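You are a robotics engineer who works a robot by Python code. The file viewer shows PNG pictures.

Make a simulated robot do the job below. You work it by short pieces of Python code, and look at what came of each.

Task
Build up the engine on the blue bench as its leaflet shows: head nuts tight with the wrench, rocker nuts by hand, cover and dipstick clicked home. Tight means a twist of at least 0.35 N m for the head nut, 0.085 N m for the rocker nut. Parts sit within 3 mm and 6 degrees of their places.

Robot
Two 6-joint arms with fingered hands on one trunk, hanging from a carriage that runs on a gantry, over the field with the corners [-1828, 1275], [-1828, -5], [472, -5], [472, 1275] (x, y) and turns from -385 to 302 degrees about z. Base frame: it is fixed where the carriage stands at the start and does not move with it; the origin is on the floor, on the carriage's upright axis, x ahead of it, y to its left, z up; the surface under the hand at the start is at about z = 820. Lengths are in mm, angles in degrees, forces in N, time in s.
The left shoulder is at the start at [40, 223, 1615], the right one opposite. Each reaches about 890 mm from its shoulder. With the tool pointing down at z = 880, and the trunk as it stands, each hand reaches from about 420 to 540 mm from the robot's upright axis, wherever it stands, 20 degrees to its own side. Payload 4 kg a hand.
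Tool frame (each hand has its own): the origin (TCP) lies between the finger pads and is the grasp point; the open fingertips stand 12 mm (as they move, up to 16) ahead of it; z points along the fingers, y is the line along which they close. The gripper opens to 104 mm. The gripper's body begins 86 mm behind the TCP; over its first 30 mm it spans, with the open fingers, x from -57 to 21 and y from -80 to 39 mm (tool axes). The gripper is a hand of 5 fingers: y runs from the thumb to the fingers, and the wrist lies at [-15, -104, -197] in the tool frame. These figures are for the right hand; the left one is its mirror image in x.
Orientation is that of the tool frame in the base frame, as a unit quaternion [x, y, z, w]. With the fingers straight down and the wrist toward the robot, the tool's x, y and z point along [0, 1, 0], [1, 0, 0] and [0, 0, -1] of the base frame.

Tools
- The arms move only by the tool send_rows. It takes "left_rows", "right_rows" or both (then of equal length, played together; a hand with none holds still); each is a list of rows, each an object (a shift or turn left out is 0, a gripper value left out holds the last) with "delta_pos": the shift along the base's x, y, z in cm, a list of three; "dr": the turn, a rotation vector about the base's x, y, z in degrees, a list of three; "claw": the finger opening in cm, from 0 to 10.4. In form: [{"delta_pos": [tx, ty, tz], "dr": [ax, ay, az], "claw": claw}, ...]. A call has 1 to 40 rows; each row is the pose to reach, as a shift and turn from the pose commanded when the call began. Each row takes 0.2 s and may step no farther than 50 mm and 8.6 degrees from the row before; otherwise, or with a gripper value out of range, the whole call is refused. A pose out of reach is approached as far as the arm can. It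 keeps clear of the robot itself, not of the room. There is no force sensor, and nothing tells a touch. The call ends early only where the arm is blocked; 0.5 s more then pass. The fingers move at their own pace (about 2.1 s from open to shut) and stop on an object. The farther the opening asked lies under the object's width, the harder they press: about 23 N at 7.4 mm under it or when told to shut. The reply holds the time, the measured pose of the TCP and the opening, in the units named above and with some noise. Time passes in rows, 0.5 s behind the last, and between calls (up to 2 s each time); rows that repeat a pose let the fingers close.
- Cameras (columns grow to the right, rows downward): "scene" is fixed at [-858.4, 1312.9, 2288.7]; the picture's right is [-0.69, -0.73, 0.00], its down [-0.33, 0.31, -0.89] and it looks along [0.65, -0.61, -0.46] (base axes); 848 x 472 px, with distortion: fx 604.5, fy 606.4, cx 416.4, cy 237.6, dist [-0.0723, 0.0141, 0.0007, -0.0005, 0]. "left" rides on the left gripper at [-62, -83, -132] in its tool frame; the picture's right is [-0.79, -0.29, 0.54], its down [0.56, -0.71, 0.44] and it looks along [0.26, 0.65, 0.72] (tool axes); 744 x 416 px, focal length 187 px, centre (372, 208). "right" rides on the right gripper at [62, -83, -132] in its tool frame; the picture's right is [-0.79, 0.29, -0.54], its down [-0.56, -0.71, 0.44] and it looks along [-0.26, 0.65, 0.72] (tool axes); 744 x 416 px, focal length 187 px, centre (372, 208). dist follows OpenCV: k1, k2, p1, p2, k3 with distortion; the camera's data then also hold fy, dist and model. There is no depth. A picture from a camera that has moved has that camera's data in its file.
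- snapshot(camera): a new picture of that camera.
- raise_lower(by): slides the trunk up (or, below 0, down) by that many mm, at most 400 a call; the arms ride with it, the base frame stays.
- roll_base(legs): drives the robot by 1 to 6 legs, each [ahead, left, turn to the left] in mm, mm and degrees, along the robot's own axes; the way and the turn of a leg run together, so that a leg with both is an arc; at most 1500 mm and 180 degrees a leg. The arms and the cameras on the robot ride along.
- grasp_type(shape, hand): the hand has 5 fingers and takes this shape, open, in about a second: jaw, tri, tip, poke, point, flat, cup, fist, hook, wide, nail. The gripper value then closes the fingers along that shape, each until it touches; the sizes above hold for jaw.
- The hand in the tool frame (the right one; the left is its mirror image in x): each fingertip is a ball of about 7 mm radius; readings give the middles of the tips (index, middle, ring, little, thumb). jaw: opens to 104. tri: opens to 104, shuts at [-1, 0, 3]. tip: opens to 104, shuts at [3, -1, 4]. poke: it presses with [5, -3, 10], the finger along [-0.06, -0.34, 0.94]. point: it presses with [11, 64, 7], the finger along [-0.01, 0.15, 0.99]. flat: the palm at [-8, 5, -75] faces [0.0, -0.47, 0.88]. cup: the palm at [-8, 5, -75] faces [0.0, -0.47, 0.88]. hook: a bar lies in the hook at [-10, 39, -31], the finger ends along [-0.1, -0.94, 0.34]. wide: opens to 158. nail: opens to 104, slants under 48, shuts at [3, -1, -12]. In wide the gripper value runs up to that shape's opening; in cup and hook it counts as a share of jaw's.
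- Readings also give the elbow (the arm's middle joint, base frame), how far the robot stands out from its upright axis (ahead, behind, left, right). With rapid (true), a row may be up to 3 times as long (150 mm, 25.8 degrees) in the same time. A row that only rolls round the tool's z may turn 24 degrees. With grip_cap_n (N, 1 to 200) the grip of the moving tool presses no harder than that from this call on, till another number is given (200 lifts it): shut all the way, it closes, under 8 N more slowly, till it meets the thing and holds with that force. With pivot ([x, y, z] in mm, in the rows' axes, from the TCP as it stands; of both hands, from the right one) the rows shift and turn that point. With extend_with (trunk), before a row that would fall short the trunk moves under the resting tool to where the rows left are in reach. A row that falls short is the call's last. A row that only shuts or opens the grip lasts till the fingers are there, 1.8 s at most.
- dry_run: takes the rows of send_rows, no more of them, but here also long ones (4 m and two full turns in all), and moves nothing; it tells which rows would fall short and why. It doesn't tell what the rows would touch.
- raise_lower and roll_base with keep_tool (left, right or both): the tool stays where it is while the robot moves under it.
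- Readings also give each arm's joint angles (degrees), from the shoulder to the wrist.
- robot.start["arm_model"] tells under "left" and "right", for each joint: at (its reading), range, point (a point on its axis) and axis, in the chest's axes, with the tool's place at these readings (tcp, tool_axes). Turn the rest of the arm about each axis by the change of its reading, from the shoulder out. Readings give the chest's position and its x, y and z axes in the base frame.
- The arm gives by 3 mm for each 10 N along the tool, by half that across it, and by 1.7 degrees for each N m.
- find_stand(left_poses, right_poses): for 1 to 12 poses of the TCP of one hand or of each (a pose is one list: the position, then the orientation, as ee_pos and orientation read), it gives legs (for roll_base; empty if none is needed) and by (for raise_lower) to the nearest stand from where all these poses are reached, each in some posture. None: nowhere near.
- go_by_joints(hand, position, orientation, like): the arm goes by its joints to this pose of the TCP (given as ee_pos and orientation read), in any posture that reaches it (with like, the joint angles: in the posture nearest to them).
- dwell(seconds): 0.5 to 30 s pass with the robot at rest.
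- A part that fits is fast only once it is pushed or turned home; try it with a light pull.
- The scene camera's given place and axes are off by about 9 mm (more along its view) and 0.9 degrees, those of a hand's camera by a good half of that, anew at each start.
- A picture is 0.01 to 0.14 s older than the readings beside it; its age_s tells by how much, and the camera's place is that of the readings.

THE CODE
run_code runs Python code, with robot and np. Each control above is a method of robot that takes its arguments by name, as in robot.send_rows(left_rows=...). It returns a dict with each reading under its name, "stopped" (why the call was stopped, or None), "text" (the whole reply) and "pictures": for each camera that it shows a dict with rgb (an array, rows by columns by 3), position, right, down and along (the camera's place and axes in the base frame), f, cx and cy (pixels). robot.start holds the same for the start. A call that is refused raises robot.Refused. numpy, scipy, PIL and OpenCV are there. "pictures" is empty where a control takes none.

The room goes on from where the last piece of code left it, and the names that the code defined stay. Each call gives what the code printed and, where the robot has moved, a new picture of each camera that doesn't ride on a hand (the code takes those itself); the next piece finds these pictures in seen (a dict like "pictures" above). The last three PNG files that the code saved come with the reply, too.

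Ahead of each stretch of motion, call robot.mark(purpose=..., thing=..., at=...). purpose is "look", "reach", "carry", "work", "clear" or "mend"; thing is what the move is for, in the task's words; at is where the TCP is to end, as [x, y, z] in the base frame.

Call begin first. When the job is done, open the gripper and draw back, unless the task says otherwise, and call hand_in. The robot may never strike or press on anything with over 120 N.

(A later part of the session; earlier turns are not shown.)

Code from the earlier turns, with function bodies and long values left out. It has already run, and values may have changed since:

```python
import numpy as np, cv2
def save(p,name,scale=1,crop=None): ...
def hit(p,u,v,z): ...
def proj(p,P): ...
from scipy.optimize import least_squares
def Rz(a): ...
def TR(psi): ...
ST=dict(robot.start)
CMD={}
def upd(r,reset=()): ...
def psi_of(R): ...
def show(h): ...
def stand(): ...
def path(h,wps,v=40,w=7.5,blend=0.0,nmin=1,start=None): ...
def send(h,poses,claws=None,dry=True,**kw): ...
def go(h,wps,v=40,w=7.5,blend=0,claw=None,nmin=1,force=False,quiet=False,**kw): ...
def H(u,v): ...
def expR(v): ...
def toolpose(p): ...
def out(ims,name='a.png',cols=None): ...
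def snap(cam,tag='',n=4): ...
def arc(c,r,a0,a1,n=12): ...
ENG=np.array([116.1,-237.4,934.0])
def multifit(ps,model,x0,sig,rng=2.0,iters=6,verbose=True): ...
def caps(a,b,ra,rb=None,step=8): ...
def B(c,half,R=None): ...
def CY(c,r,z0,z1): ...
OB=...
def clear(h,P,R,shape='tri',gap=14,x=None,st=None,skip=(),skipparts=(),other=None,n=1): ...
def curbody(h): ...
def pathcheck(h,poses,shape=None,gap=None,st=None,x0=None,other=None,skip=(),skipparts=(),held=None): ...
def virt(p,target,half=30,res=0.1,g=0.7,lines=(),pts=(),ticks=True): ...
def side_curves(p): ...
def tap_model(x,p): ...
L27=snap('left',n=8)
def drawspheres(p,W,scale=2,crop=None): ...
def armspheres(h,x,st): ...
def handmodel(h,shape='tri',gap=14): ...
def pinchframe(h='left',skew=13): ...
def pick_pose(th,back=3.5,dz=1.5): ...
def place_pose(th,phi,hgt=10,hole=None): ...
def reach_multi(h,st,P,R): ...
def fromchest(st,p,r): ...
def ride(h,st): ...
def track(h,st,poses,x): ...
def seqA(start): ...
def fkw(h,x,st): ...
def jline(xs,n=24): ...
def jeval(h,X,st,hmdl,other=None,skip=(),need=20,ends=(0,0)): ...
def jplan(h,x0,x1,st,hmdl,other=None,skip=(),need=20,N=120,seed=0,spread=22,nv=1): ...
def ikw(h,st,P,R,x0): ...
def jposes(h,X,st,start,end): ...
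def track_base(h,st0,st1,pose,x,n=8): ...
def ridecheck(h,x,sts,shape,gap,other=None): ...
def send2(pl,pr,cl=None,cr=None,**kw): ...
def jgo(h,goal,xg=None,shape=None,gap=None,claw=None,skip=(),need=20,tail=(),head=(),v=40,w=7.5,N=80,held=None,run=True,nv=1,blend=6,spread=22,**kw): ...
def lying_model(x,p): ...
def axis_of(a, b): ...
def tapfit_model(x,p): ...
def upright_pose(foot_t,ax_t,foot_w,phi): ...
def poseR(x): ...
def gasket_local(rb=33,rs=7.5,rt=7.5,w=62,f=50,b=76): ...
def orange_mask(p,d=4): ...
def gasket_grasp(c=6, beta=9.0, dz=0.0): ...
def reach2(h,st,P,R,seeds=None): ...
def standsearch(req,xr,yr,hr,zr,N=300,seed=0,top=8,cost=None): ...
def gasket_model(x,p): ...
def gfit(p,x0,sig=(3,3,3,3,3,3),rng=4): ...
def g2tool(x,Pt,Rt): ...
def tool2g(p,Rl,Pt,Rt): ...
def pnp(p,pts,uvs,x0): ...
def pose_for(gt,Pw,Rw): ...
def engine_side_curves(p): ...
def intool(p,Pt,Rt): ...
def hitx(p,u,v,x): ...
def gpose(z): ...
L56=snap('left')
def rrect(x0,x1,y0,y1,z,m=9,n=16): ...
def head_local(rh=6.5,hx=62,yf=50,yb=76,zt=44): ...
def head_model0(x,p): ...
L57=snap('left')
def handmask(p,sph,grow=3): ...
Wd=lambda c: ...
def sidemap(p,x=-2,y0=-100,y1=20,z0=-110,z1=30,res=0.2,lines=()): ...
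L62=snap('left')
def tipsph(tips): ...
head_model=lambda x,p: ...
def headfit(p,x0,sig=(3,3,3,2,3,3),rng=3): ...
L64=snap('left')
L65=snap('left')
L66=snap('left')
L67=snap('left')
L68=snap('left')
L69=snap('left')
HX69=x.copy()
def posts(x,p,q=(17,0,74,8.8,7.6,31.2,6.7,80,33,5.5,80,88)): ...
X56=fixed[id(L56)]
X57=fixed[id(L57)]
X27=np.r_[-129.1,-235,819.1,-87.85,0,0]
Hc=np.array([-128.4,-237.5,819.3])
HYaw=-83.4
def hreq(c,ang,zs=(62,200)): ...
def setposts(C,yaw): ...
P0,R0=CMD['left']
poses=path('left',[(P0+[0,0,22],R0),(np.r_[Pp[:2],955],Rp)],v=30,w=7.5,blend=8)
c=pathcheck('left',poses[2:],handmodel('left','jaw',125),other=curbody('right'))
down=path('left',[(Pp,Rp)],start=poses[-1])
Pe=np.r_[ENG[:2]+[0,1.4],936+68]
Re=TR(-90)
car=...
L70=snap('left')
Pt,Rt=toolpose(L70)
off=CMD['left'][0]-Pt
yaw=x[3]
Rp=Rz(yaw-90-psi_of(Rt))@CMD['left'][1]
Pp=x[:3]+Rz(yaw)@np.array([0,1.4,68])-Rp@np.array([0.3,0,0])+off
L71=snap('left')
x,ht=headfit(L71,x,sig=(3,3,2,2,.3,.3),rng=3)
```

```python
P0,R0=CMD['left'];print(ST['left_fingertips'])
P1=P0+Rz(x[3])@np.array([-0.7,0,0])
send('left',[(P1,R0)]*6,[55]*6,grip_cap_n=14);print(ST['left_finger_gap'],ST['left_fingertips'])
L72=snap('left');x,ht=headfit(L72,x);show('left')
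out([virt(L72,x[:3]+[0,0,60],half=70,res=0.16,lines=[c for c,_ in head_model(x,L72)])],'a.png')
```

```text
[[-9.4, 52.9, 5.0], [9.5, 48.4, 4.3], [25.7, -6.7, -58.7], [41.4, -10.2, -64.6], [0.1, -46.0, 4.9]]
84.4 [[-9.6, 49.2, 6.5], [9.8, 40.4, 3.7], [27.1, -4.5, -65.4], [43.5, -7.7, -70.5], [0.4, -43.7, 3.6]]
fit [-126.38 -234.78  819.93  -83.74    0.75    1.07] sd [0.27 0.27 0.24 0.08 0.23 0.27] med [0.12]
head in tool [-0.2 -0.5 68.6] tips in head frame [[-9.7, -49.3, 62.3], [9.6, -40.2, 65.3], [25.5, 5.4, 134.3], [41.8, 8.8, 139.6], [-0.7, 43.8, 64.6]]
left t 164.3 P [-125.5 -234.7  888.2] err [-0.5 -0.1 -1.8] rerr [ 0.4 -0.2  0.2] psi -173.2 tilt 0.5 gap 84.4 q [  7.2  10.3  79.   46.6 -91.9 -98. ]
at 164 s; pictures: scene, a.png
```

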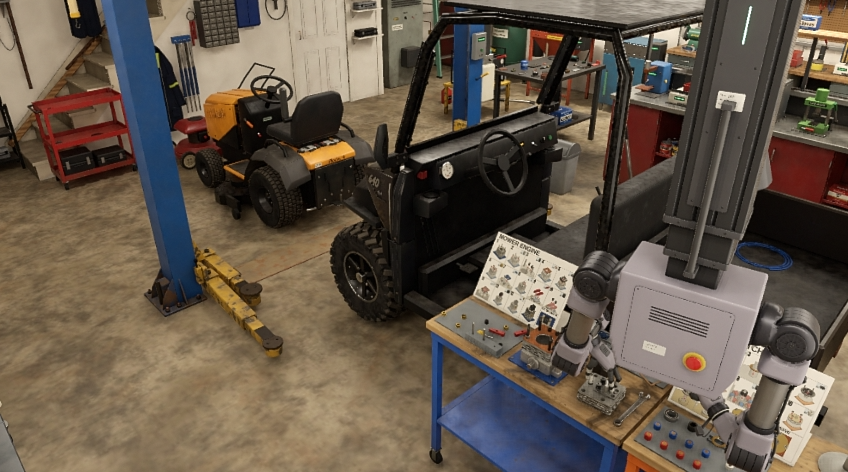

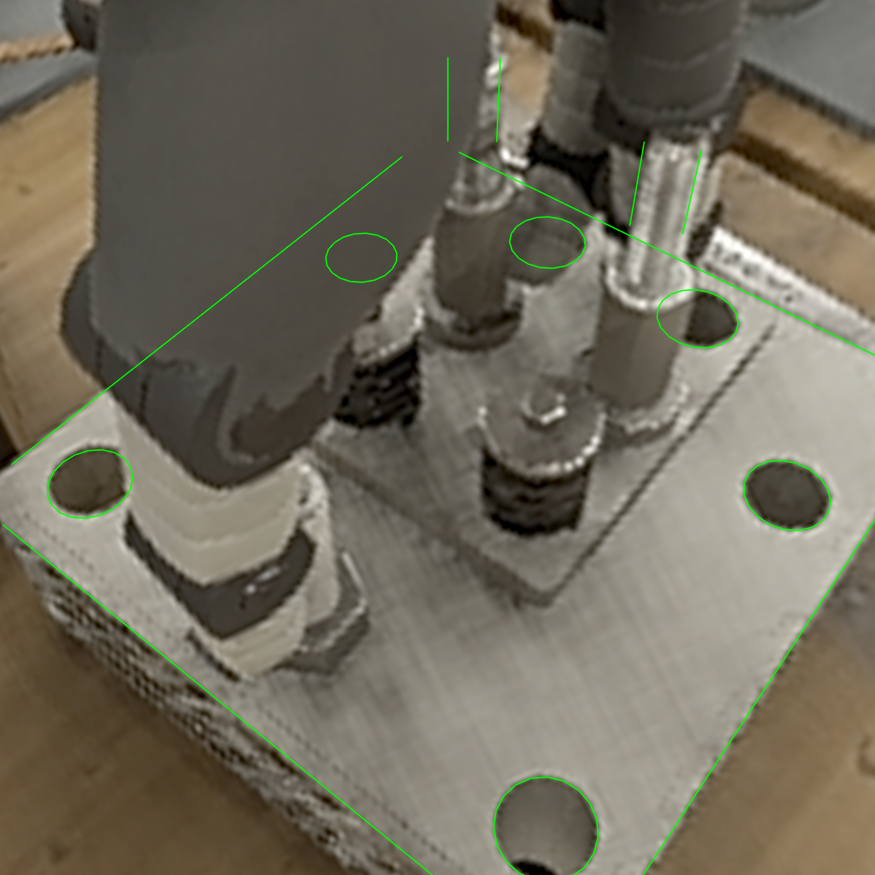

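```python
robot.mark(purpose='carry',thing='cylinder head',at=[116.0,-236.0,1004.0])
P0,R0=CMD['left']
go('left',[(P0+[0,0,11],R0)],v=6)
L73=snap('left');x,ht=headfit(L73,tool2g(*ht,*toolpose(L73)),rng=4);x,ht=headfit(L73,x,rng=2)
upd(robot.dwell(seconds=1.2));print(ST['t'],ST['left_finger_gap'])
L74=snap('left');x,ht=headfit(L74,x,rng=4);x,ht=headfit(L74,x,rng=2)
out([virt(L74,x[:3]+[0,0,60],half=70,res=0.16,lines=[c for c,_ in head_model(x,L74)])],'a.png')
```

```text
left t 165.6 P [-125.7 -235.2  897.1] err [-0.7 -0.6 -3.9] rerr [ 0.2 -0.3  0. ] psi -173.4 tilt 0.4 gap 84.1 q [  6.5  10.7  81.6  46.9 -92.9 -96.8]
fit [-127.07 -233.14  822.48  -84.89   -1.56    1.4 ] sd [0.42 0.44 0.4  0.1  0.37 0.42] med [0.32]
head in tool [-0.   1.2 74.7] tips in head frame [[-9.9, -48.1, 67.5], [9.4, -41.4, 69.8], [22.6, 1.1, 141.1], [39.3, 3.9, 147.1], [-2.5, 42.3, 72.7]]
fit [-125.31 -233.57  820.24  -84.71    0.78    1.03] sd [0.31 0.28 0.32 0.08 0.25 0.29] med [0.11]
head in tool [ 0.6 -0.5 77. ] tips in head frame [[-10.3, -46.9, 71.7], [9.1, -40.3, 73.6], [22.9, 5.1, 143.0], [39.6, 8.1, 148.8], [-2.5, 43.5, 73.2]]
166.8 42.3
fit [-125.   -233.71  820.11  -83.53    0.5     1.3 ] sd [0.63 0.7  0.73 0.15 0.56 0.68] med [1.28]
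head in tool [-3.  -3.  79.3] tips in head frame [[-8.3, -39.6, 75.3], [10.7, -25.3, 77.5], [24.6, 2.2, 145.8], [41.3, 4.8, 151.8], [-0.1, 14.9, 78.5]]
fit [-124.53 -233.26  820.58  -83.56    0.93    1.6 ] sd [0.55 0.59 0.64 0.13 0.48 0.59] med [0.31]
head in tool [-3.4 -3.5 78.9] tips in head frame [[-8.3, -39.6, 75.1], [10.8, -25.3, 77.3], [24.3, 2.8, 145.5], [41.0, 5.4, 151.5], [-0.1, 14.9, 77.9]]
at 167 s; pictures: scene, a.png
```

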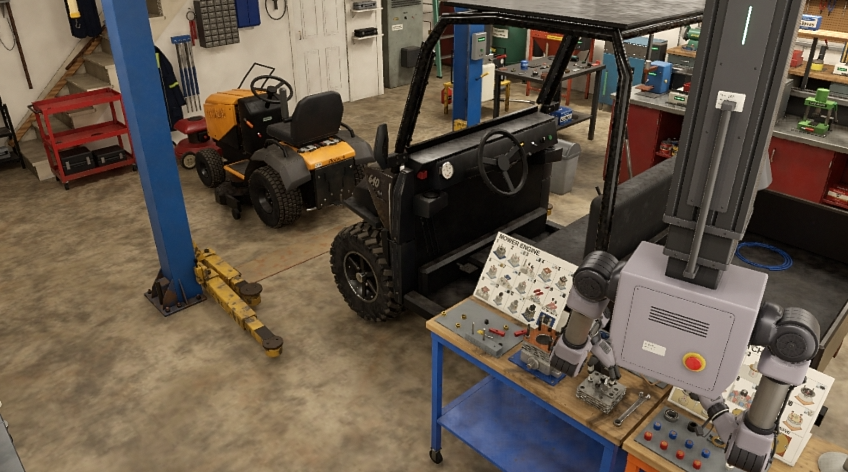

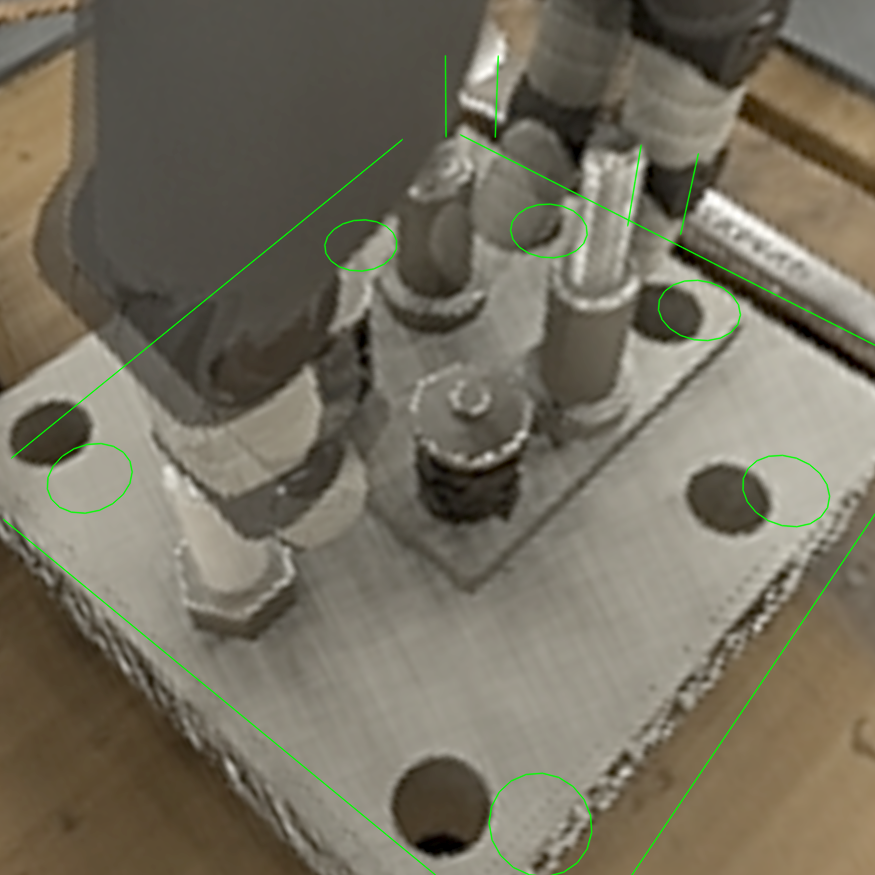

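```python
L75=snap('left');print(ST['left_fingertips'],ST['left_finger_gap'])
def regcam(pr,p,pts,sig=(3,3,3,.5,.5,.5),blur=0.8):
    """photometric fit of p's camera against pr over known 3-D points; returns the camera shift"""
    def prep(q):
        g=cv2.cvtColor(q['rgb'],cv2.COLOR_RGB2GRAY).astype(np.float32);g=np.log(g+10)
        return cv2.GaussianBlur(g,(0,0),blur)-cv2.GaussianBlur(g,(0,0),5)
    a,b=prep(pr),prep(p)
    from scipy.ndimage import map_coordinates as mc
    ua=proj(pr,pts);ub=proj(p,pts)
    ok=np.all([(u[:,0]>8)&(u[:,0]<736)&(u[:,1]>8)&(u[:,1]<408) for u in(ua,ub)],0);pts=pts[ok];ua=ua[ok]
    A=mc(a,[ua[:,1],ua[:,0]],order=1);C=p['position'];sig=np.array(sig,float)
    def f(y):
        u=proj(p,(pts-C-y[:3])@expR(y[3:])+C);return np.r_[(mc(b,[u[:,1],u[:,0]],order=1)-A)/0.1,y/sig]
    s=least_squares(f,np.zeros(6),x_scale=sig,loss='soft_l1',diff_step=None)
    return s.x,np.sqrt(np.diag(np.linalg.inv(s.jac.T@s.jac))),np.std(s.fun)
def gridpts(x0,x1,y0,y1,z,d=1.5):
    X,Y=np.meshgrid(np.arange(x0,x1,d),np.arange(y0,y1,d));return np.c_[X.ravel(),Y.ravel(),np.full(X.size,z)]
tp=np.vstack([gridpts(-278,-222,-420,-125,821),gridpts(-215,-60,-160,-118,820)])
with np.printoptions(precision=2):
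    for a,b,n in((L66,L67,'67'),(L66,L68,'68'),(L66,L69,'69'),(L62,L64,'64'),(L62,L65,'65')):
        d,sd,e=regcam(a,b,tp);Pa=toolpose(a)[0];Pb,Rb=toolpose(b);Pb2=b['position']+d[:3]+expR(d[3:])@(Pb-b['position'])
        print(n,'actual minus commanded move',(Pb2-Pa)-(b['cmd'][0]-a['cmd'][0]),'by reading',(b['meas'][0]-a['meas'][0])-(b['cmd'][0]-a['cmd'][0]),d,sd,round(e,2))
save(L75,'a.png',2)
```

```text
[[-9.3, 37.0, 4.0], [9.9, 22.8, 2.3], [25.9, -4.3, -65.7], [42.8, -6.8, -71.2], [-0.7, -17.4, 0.8]] 42.3
67 actual minus commanded move [ 1.5  -1.33  1.36] by reading [ 1.5 -0.6  2.9] [ 0.05  0.01  0.02 -0.06 -0.06  0.04] [0.01 0.01 0.01 0.   0.   0.01] 0.35
68 actual minus commanded move [ 0.91  0.47 -0.2 ] by reading [-0.4  1.3 -0.5] [-0.01 -0.04 -0.07  0.3   0.02 -0.  ] [0.01 0.01 0.01 0.   0.   0.01] 0.44
69 actual minus commanded move [ 1.9  -2.32  5.59] by reading [ 1.7 -2.5  6.2] [-0.   -0.   -0.05  0.09 -0.13  0.03] [0.01 0.01 0.01 0.   0.   0.  ] 0.46
64 actual minus commanded move [ 0.31 -2.01  2.5 ] by reading [ 0.3 -1.4  1.3] [ 0.08  0.11  0.03 -0.   -0.25 -0.08] [0.01 0.01 0.01 0.   0.   0.  ] 0.42
65 actual minus commanded move [-0.33 -0.59 -0.02] by reading [-0.5 -0.1 -0.9] [ 0.03  0.5   0.15  0.16 -0.13 -0.01] [0.01 0.01 0.01 0.   0.   0.  ] 0.46
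at 167 s; pictures: a.png
```

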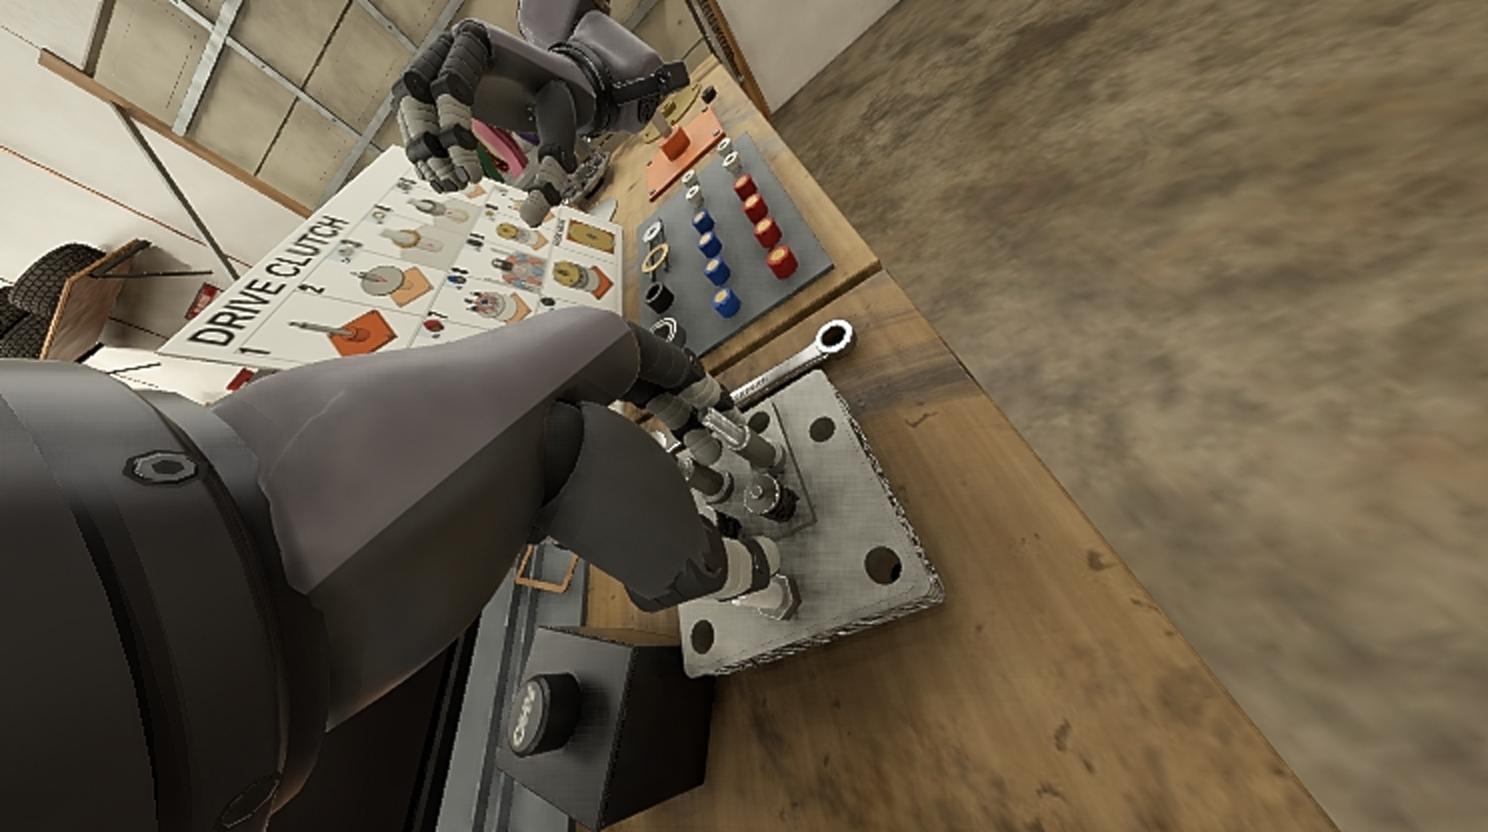

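```python
L75['mask']=None
hs=[hit(L75,*H(u,v),863.5) for u,v in((882,565),(822,429),(703,636))];print(hs)
FRh,BRh,FLh=hs;d=FRh-BRh;yaw=np.degrees(np.arctan2(d[1],d[0]))-90;C=(BRh+FLh)/2;print(yaw,C)
def tipsph(tips):
    tips=np.array(tips);t=tips[4];g=-t[1];ip=np.array([0,-min(62,0.62*g+24),-18])
    return np.vstack([caps(t,ip,6,7),caps(ip,(-3,-44,-48),7,9),caps(tips[0],(-11,max(35,tips[0][1]*0.75),-37),6,8)])
x,ht=headfit(L75,np.r_[C[:2],819.5,yaw,0,0],sig=(3,3,.5,3,.3,.3),rng=3);x,ht=headfit(L75,x,sig=(3,3,.5,3,.3,.3),rng=2)
show('left')
out([virt(L75,x[:3]+[0,0,60],half=85,res=0.17,lines=[c for c,_ in head_model(x,L75)])],'a.png')
```

```text
[array([ -86.7, -195.2,  863.5]), array([-158.4, -197. ,  863.5]), array([ -84. , -290.4,  863.5])]
-88.61759802455177 [-121.2 -243.7  863.5]
fit [-121.06 -243.93  819.4   -88.43    0.23    0.19] sd [0.18 0.2  0.18 0.08 0.17 0.19] med [0.19]
head in tool [ 7.5 -5.1 80.1] tips in head frame [[-13.7, -43.4, 75.9], [4.1, -27.6, 77.8], [17.0, 0.8, 145.9], [33.5, 4.8, 151.6], [-10.1, 11.5, 79.2]]
fit [-120.97 -243.82  819.46  -88.45    0.35    0.32] sd [0.17 0.19 0.18 0.07 0.16 0.18] med [0.17]
head in tool [ 7.4 -5.2 80. ] tips in head frame [[-13.8, -43.4, 75.9], [4.1, -27.5, 77.8], [16.8, 1.1, 145.9], [33.3, 5.1, 151.6], [-10.1, 11.6, 79.1]]
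left t 166.8 P [-127.4 -235.6  898.5] err [-2.4 -1.  -2.5] rerr [-0.3 -0.2  0.1] psi -173.3 tilt 0.4 gap 42.3 q [  6.4  10.7  82.2  47.3 -92.9 -96.7]
at 167 s; pictures: a.png
```

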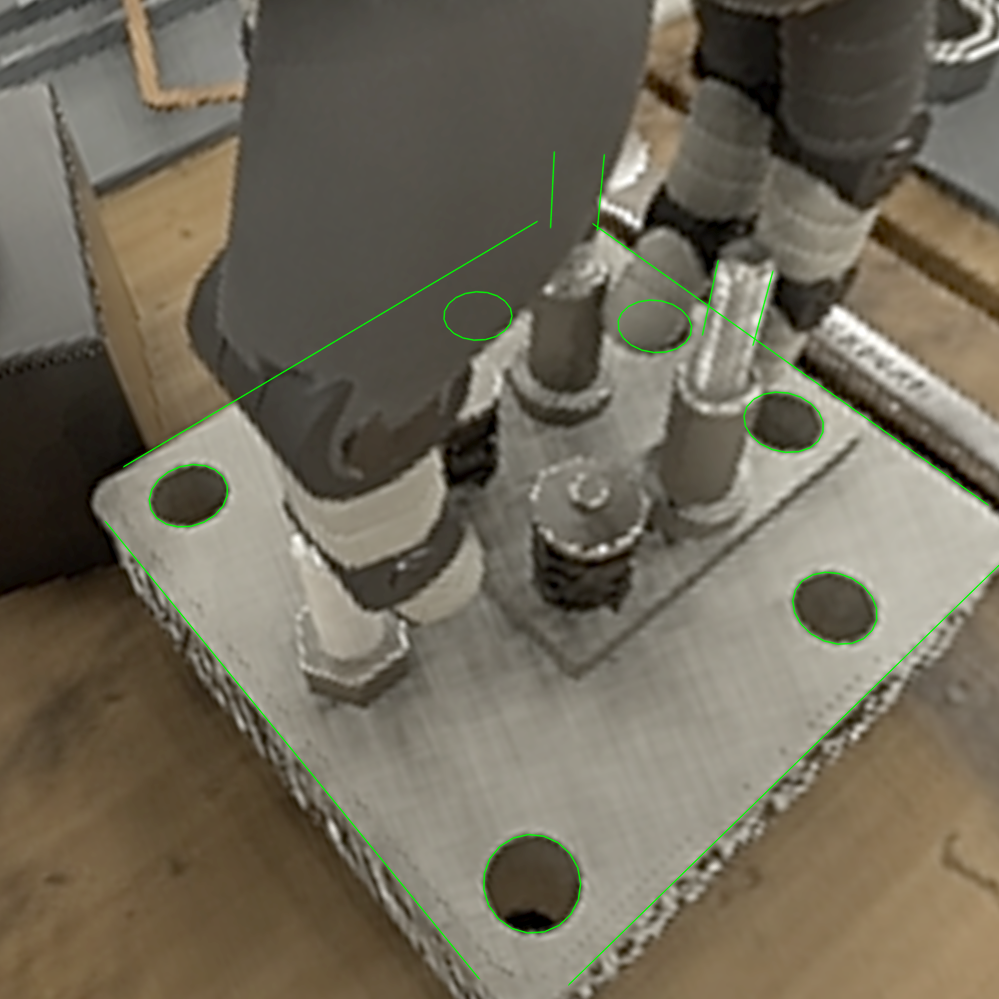

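```python
Hc=x[:3].copy();HYaw=x[3];OB['head']=B(Hc+Rz(HYaw)@np.array([0,-12,22]),[62,63,22],Rz(HYaw));setposts(Hc,HYaw)
ANG=-21.0;GP=np.array([-0.9,-9.5,65.0])
Rp=TR(HYaw+ANG);Pp=Hc+Rz(HYaw)@GP+np.array([0.6,0.5,1.5])
print([round(float(reach2(h,stand(),P,R)[0])) for h,P,R in hreq(GP[:2],ANG)])
print(clear('left',Pp,Rp,'tri',72,n=4))
P0,R0=CMD['left'];side=-2.5*R0[:,0]
pre=[(P0+side*0.5+[0,0,1],R0),(P0+side+[0,0,3],R0),(P0+side+[0,0,7],R0)]
poses=pre+path('left',[(P0+side+[0,0,48],R0),(np.r_[Pp[:2],946],Rp)],v=22,w=7.5,blend=5,start=pre[-1])
c=pathcheck('left',poses[5:],'tri',72,other=curbody('right'));print(c)
robot.mark(purpose='mend',thing='cylinder head',at=[float(v) for v in Pp])
send('left',poses,[74]*len(poses),grip_cap_n=200);show('left');print(ST['left_fingertips'])
L76=snap('left');x,ht=headfit(L76,x,sig=(3,3,1,3,.3,.3),rng=3)
out([virt(L76,x[:3]+[0,0,60],half=85,res=0.17,lines=[c for c,_ in head_model(x,L76)])],'a.png')
```

```text
[28, 16, 30, 36]
[(4.2, 'pedL', 'indextip'), (6.9, 'rstudL', 'index'), (7.4, 'plat', 'indextip'), (9.4, 'valveR', 'thumbtip')]
{'margin': 19.2, 'clear': (10.0, 'rstudL', 'middletip', 3), 'jump': 13, 'n': 10, 'x': array([-11.8,   6. , 107.7,  25.4, -64.1, -33.5])}
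left t 170.8 P [-128.8 -243.   944.9] err [ 1.1 -0.3 -1.1] rerr [-0.1 -0.1  0.2] psi -109.2 tilt 0.2 gap 76.4 q [-11.6   5.9 107.1  25.3 -63.6 -33.7]
[[-10.2, 43.9, 4.5], [10.5, 44.4, 3.6], [26.7, -7.3, -55.1], [42.0, -10.4, -61.9], [-0.4, -45.1, 3.0]]
fit [-120.6  -244.37  820.64  -88.44    0.06    0.13] sd [0.11 0.18 0.2  0.07 0.09 0.16] med [0.12]
head in tool [  9.2  -2.9 124.6] tips in head frame [[36.4, -35.1, 120.1], [44.2, -15.9, 121.1], [1.4, 17.5, 179.7], [3.9, 32.9, 186.6], [-43.3, 5.8, 121.4]]
at 171 s; pictures: scene, a.png
```

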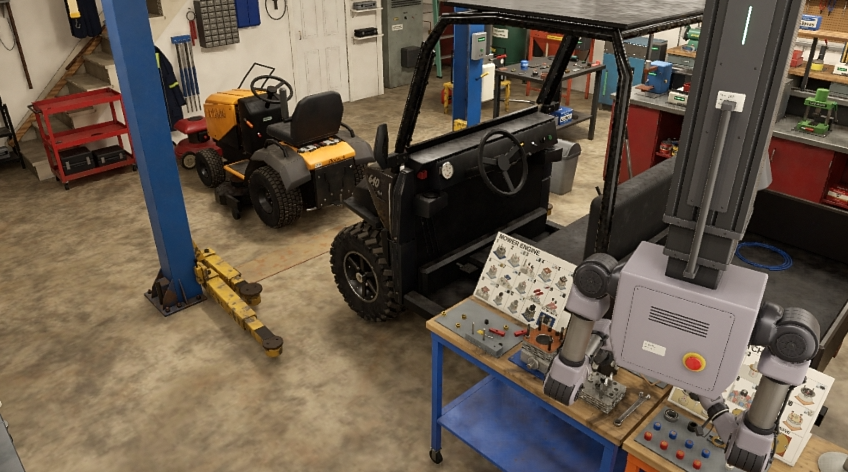

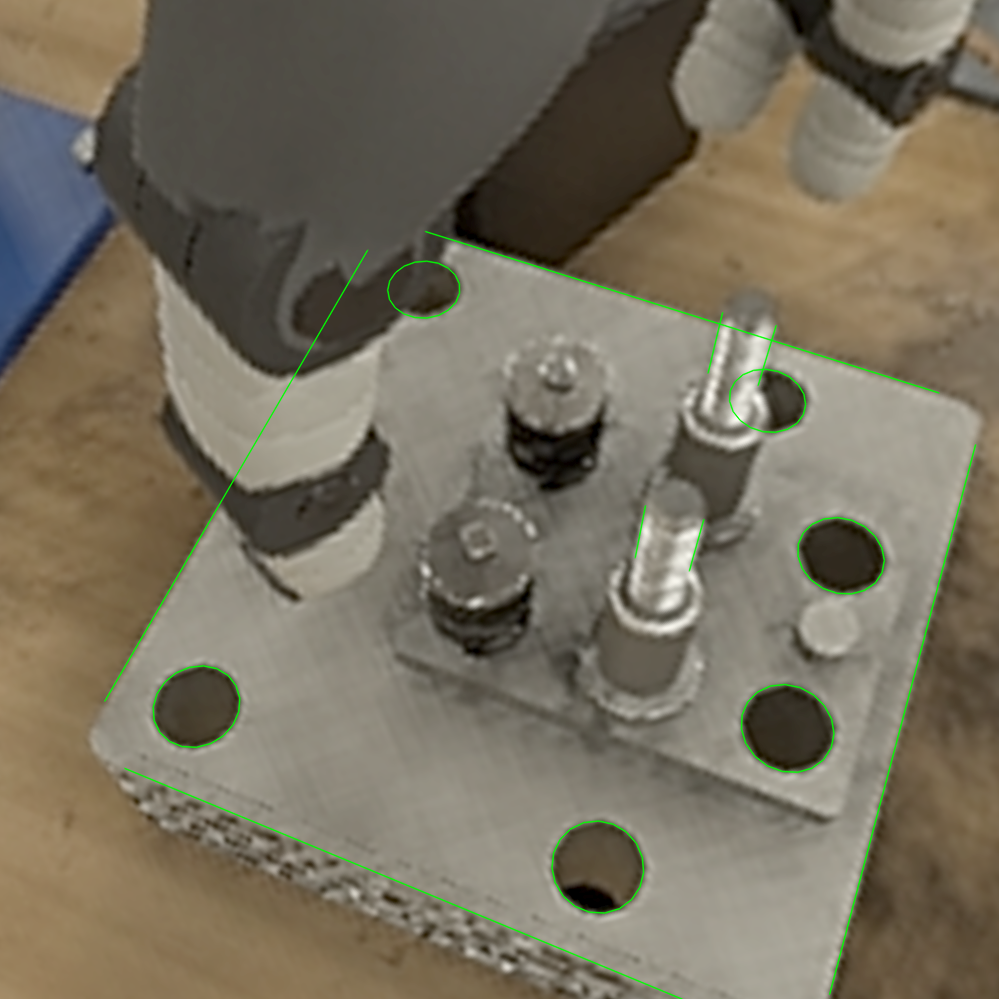

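```python
X76=x.copy();XP={id(L76):X76,id(L56):X56,id(L57):X57,id(L69):HX69,id(L27):X27}
def vmodel(q,p):
    x=XP[id(p)];R=poseR(x);cs=[]
    for sx in(1,-1):
        cs.append((x[:3]+arc([sx*q[0],q[1],q[2]],q[3],0,360,28)@R.T,0))
        cs.append((x[:3]+arc([sx*q[4],q[5],q[6]],q[7],0,360,24)@R.T,0))
    return cs
q=multifit([L76,L56,L57,L27],vmodel,(17,-3.3,72.5,9,17,-31.2,79,6.8),[1,1,1,.5,1,1,1,.5],rng=1.5)
out([virt(p,XP[id(p)][:3]+poseR(XP[id(p)])@np.array([0,-15,72]),half=40,res=0.1,lines=[c for c,_ in vmodel(q,p)])[:800,:800] for p in(L76,L27)],'a.png')
```

```text
fit [ 17.15  -3.6   72.97   8.76  17.   -31.37  80.12   6.29] sd [0.07 0.08 0.1  0.05 0.06 0.07 0.1  0.05] med [0.3  0.21 0.32 0.3 ]
at 171 s; pictures: a.png
```

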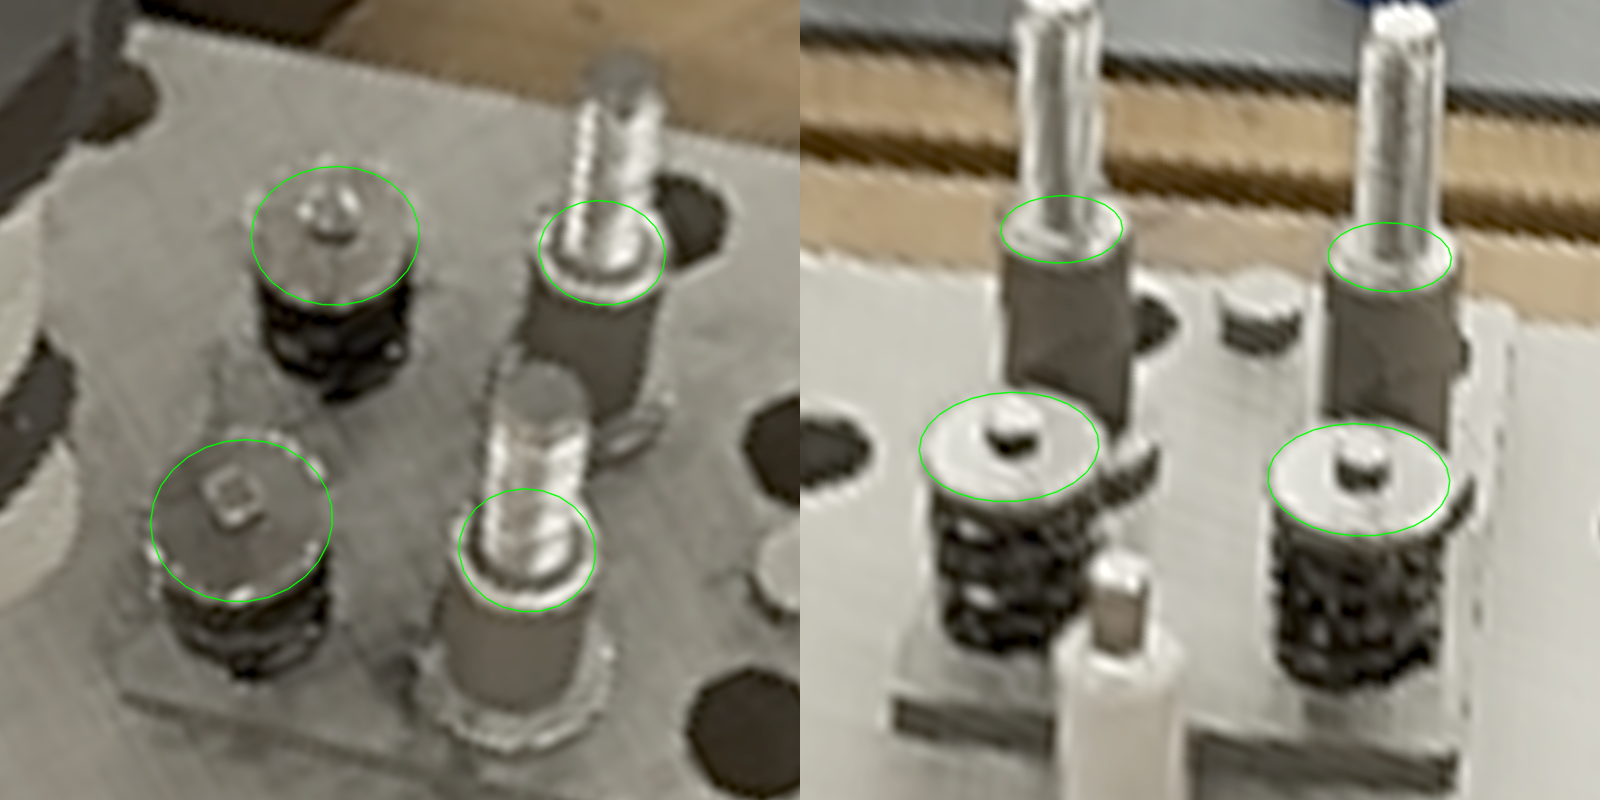

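```python
GP=np.array([-0.94,-9.66,65.0])
def rel_move(ht,Pl,Rl,h='left'):
    """commanded pose that puts the tool at (Pl,Rl) in the frame of the thing seen at ht=(p,R) in the tool frame"""
    P0,R0=CMD[h];return P0+R0@(ht[0]+ht[1]@np.array(Pl,float)),R0@ht[1]@Rl
Pp,Rp=rel_move(ht,GP,TR(ANG));Rp=TR(psi_of(Rp));print(Pp,psi_of(Rp))
go('left',[(Pp+[0,0,40],Rp),(Pp,Rp)],v=18,blend=3,claw=70)
L77=snap('left');x,ht=headfit(L77,x,sig=(3,3,1,3,.3,.3),rng=3)
print('valve R in tool',ht[0]+ht[1]@np.array([-17,-3.5,61]),'valve L',ht[0]+ht[1]@np.array([17,-3.5,61]),'ped L',ht[0]+ht[1]@np.array([17,-31.4,61]),ST['left_fingertips'])
out([virt(L77,x[:3]+[0,0,60],half=70,res=0.14,lines=[c for c,_ in head_model(x,L77)])],'a.png')
```

```text
[-129.8 -242.6  886.5] -109.61856308935582
left t 172.1 P [-130.1 -244.3  885.4] err [-0.3 -1.7 -1.1] rerr [0.  0.  0.3] psi -109.3 tilt 0.0 gap 69.0 q [ -9.9   5.   95.2  27.5 -54.7 -39.4]
fit [-122.09 -245.11  819.61  -88.39   -0.04    0.06] sd [0.12 0.18 0.15 0.07 0.14 0.17] med [0.19]
head in tool [ 8.8 -2.9 65.8] tips in head frame [[35.4, -33.2, 62.1], [42.0, -15.3, 62.4], [1.9, 18.2, 120.9], [5.3, 33.2, 126.7], [-41.1, 6.8, 62.3]]
valve R in tool [ -0.4 -17.3   4.8] valve L [11.8 14.4  4.9] ped L [-14.2  24.4   4.8] [[-9.3, 42.3, 3.8], [9.8, 42.0, 3.5], [26.7, -7.3, -55.1], [42.0, -9.5, -60.8], [0.5, -43.5, 3.4]]
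at 172 s; pictures: scene, a.png
```

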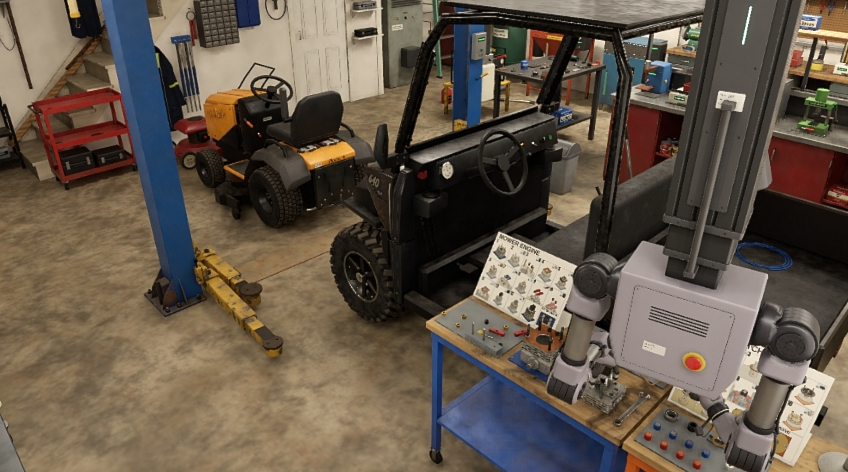

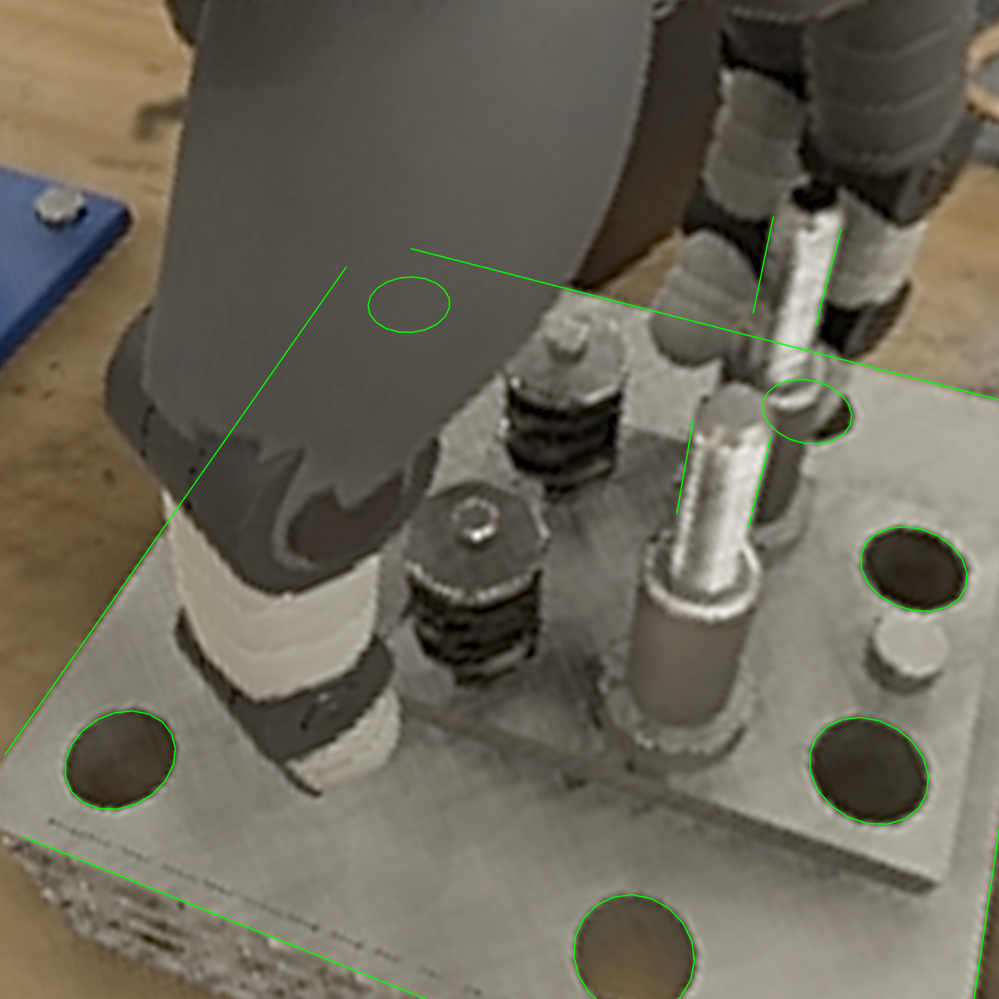

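```python
P0,R0=CMD['left'];P1=P0+R0@np.array([-0.7,0,0.8])
send('left',[(P1,R0)]*7,[34]*7);show('left');print(ST['left_fingertips'])
L78=snap('left');x,ht=headfit(L78,x,sig=(3,3,1,3,1,1),rng=3)
def postsintool(ht): print('valve R',ht[0]+ht[1]@np.array([-17,-3.5,61]),'valve L',ht[0]+ht[1]@np.array([17,-3.5,61]),'ped L',ht[0]+ht[1]@np.array([17,-31.4,61]))
postsintool(ht)
out([virt(L78,x[:3]+[0,0,60],half=70,res=0.14,lines=[c for c,_ in head_model(x,L78)])],'a.png')
```

```text
left t 174.0 P [-131.1 -244.2  884.6] err [-0.7 -1.9 -1.1] rerr [-0.2 -0.1  0.3] psi -109.3 tilt 0.3 gap 47.0 q [-10.    4.9  95.3  27.4 -54.4 -39.3]
[[-9.0, 35.2, 3.9], [10.1, 27.6, 4.3], [26.7, -5.9, -61.0], [42.4, -9.2, -66.6], [-0.6, -30.6, 3.1]]
fit [-120.21 -245.01  818.09  -88.44   -0.01    0.06] sd [0.14 0.21 0.15 0.07 0.17 0.2 ] med [0.15]
head in tool [ 9.5 -2.8 65.6] tips in head frame [[28.8, -30.9, 61.8], [28.5, -10.3, 61.4], [2.9, 17.0, 126.7], [5.3, 32.9, 132.3], [-29.7, 0.3, 62.5]]
valve R [  0.3 -17.3   4.6] valve L [12.4 14.4  4.7] ped L [-13.7  24.4   4.7]
at 174 s; pictures: scene, a.png
```

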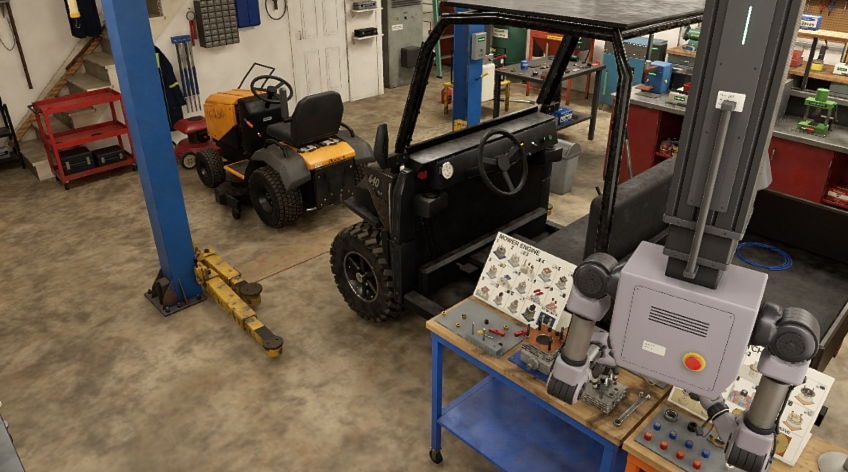

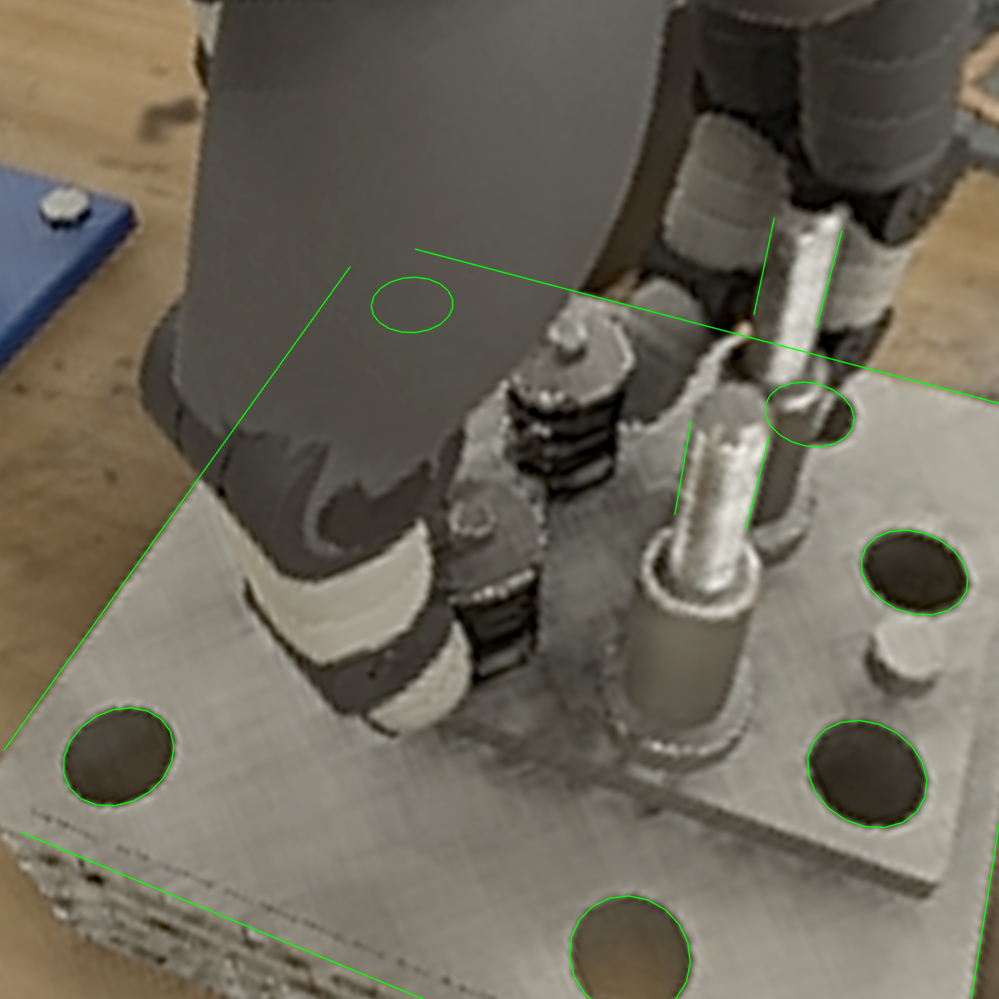

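```python
robot.mark(purpose='carry',thing='cylinder head',at=[115.0,-247.0,1001.0])
P0,R0=CMD['left']
go('left',[(P0+[0,0,9],R0)],v=5)
L79=snap('left');x,ht=headfit(L79,tool2g(*ht,*toolpose(L79)),rng=4);x,ht=headfit(L79,x,rng=2);postsintool(ht)
ok=ht[0][2]<68.5
if ok:
    upd(robot.dwell(seconds=1.2));show('left')
    L80=snap('left');x,ht=headfit(L80,x,rng=4);x,ht=headfit(L80,x,rng=2);postsintool(ht)
p=L80 if ok else L79
out([virt(p,x[:3]+[0,0,60],half=70,res=0.14,lines=[c for c,_ in head_model(x,p)])],'a.png')
```

```text
left t 175.2 P [-130.8 -241.7  889.8] err [-0.4  0.6 -4.9] rerr [0.  0.  0.3] psi -109.3 tilt 0.0 gap 42.7 q [-10.2   5.   96.3  27.2 -55.4 -38.9]
fit [-120.17 -243.81  821.79  -91.78    1.29    0.32] sd [0.15 0.22 0.17 0.07 0.19 0.21] med [0.19]
head in tool [11.6 -2.5 66.5] tips in head frame [[27.4, -28.9, 62.7], [28.1, -9.2, 62.4], [1.3, 18.1, 130.9], [4.5, 33.5, 136.2], [-30.6, 0.8, 63.2]]
fit [-120.24 -243.76  821.76  -91.8     1.23    0.41] sd [0.15 0.22 0.16 0.07 0.19 0.21] med [0.19]
head in tool [11.5 -2.6 66.5] tips in head frame [[27.4, -28.9, 62.7], [28.1, -9.2, 62.5], [1.2, 18.1, 130.9], [4.3, 33.4, 136.2], [-30.7, 0.7, 63.2]]
valve R [  1.9 -17.1   5.5] valve L [12.2 15.3  5.6] ped L [-14.3  23.8   6.2]
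left t 176.4 P [-130.7 -242.2  890. ] err [-0.3  0.1 -4.7] rerr [-0.1  0.   0.3] psi -109.3 tilt 0.1 gap 42.6 q [-10.2   5.   96.3  27.2 -55.4 -38.9]
fit [-120.59 -243.96  821.96  -90.5     1.34    0.05] sd [0.13 0.2  0.15 0.07 0.15 0.2 ] med [0.13]
head in tool [11.  -2.7 66.6] tips in head frame [[27.3, -28.9, 62.7], [28.7, -9.8, 63.7], [2.5, 18.7, 131.0], [6.8, 34.5, 136.6], [-30.3, 0.2, 63.8]]
fit [-120.59 -243.91  821.98  -90.49    1.36    0.12] sd [0.13 0.2  0.15 0.07 0.15 0.2 ] med [0.14]
head in tool [10.9 -2.8 66.6] tips in head frame [[27.3, -28.8, 62.8], [28.7, -9.8, 63.7], [2.4, 18.8, 131.0], [6.7, 34.6, 136.5], [-30.3, 0.3, 63.7]]
valve R [  0.8 -17.3   5.7] valve L [11.8 14.9  5.7] ped L [-14.5  24.    6.3]
at 176 s; pictures: scene, a.png
```

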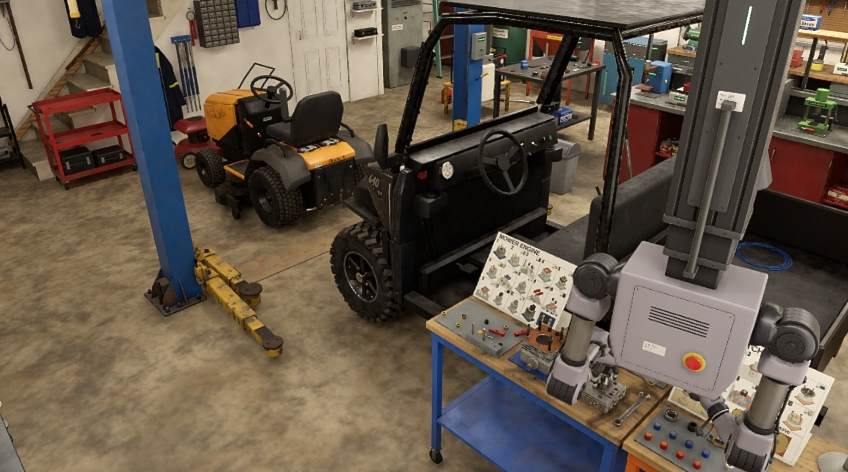

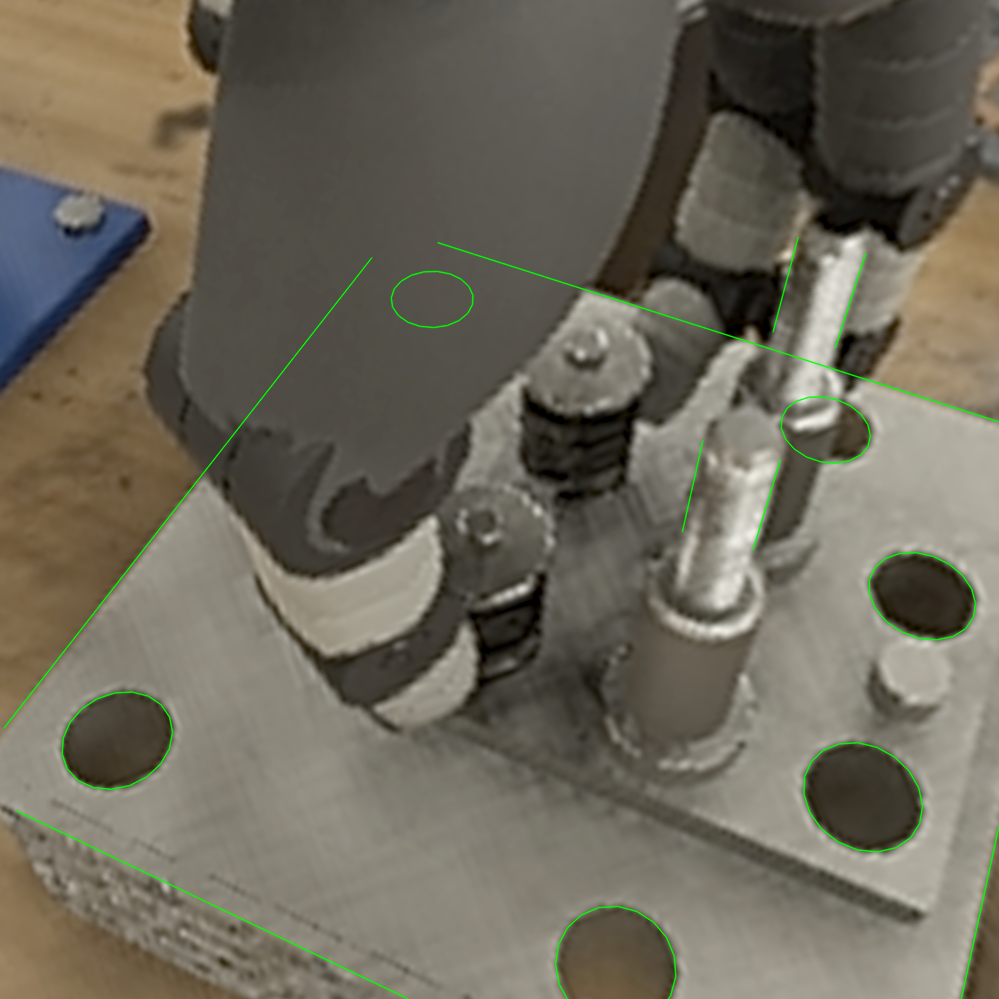

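```python
for k in('head','plat','valveL','valveR','pedL','pedR','rstudL','rstudR','plug'): OB.pop(k,None)
P0,R0=CMD['left']
go('left',[(P0+[0,0,24],R0)],v=10)
L81=snap('left');x,ht=headfit(L81,tool2g(*ht,*toolpose(L81)),rng=4);x,ht=headfit(L81,x,rng=2);postsintool(ht)
held=np.array([np.r_[ht[0]+ht[1]@np.array([a,b,4.]),4] for a in np.linspace(-58,58,7) for b in np.linspace(-72,47,7)])
Pt,Rt=toolpose(L81);off=CMD['left'][0]-Pt;print('off',off)
def headpose(z,dx=0,dy=0,dyaw=0):
    Rw=Rz(dyaw)@expR([x[4]*0,0,0])
    P,R=pose_for(ht,[ENG[0]+dx,ENG[1]+dy,z],Rz(dyaw));return P+off,R
Ph,Rh=headpose(1006);print(Ph,psi_of(Rh),np.degrees(np.arccos(-Rh[2,2])))
P0,R0=CMD['left']
wps=[(np.r_[P0[:2]+[0,6],1000],Rz(10)@R0),(np.r_[P0[:2]+[45,6],1090],Rz(32)@R0),(Ph+[-25,0,12],Rz(-6)@Rh),(Ph,Rh)]
poses=path('left',wps,v=26,w=6,blend=22)
print(pathcheck('left',poses[1:],'tri',45,held=held,other=curbody('right'),skip=('table',)))
for P,R in poses[:-1:2]: print(P,round(psi_of(R)),clear('left',P,R,(held,np.array(['held']*len(held))),skip=('table',)))
```

```text
left t 177.7 P [-131.1 -242.2  915.2] err [-0.7  0.1 -3.5] rerr [-0.1  0.   0.3] psi -109.3 tilt 0.1 gap 42.6 q [-11.2   5.5 102.   26.2 -59.5 -36.3]
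fit [-120.36 -242.47  849.35  -90.48    1.22    0.12] sd [0.13 0.2  0.15 0.07 0.15 0.2 ] med [0.18]
head in tool [10.8 -2.7 66.7] tips in head frame [[27.4, -28.8, 62.8], [28.7, -9.8, 63.8], [2.5, 18.7, 131.1], [6.9, 34.5, 136.7], [-30.2, 0.3, 63.8]]
fit [-120.36 -242.49  849.32  -90.47    1.22    0.13] sd [0.13 0.2  0.15 0.07 0.15 0.2 ] med [0.11]
head in tool [10.8 -2.7 66.7] tips in head frame [[27.3, -28.8, 62.8], [28.7, -9.7, 63.8], [2.5, 18.7, 131.2], [6.8, 34.5, 136.7], [-30.2, 0.3, 63.8]]
valve R [  0.7 -17.2   5.8] valve L [11.8 14.9  5.8] ped L [-14.6  24.    6.4]
off [ 1.  -0.7  2.6]
[ 116.2 -247.8 1075.6] -18.939354883600842 1.1863100306224852
{'margin': 15.2, 'clear': (13.1, 'studBL', 'held', 16), 'jump': 9, 'n': 17, 'x': array([  1.5,  24.7, 103.5,  -7.4, -85.5,  62.1])}
[-130.4 -241.4  931.7] -108 (9.9, 'cover', 'held')
[-130.2 -237.5  984. ] -102 (37.0, 'cover', 'held')
[-113.8 -236.3 1033.3] -91 (82.4, 'cover', 'held')
[ -89.6 -236.4 1079.2] -80 (73.9, 'studBR', 'held')
[ -52.5 -238.5 1089.5] -68 (49.4, 'studBR', 'held')
[ -11.9 -241.1 1089. ] -56 (31.5, 'studFR', 'held')
[  28.7 -243.7 1088.4] -44 (26.0, 'studFR', 'held')
[  69.2 -246.3 1087.9] -31 (24.9, 'studBR', 'held')
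[ 107.9 -247.8 1079.5] -21 (16.6, 'studBL', 'held')
at 178 s; pictures: scene
```

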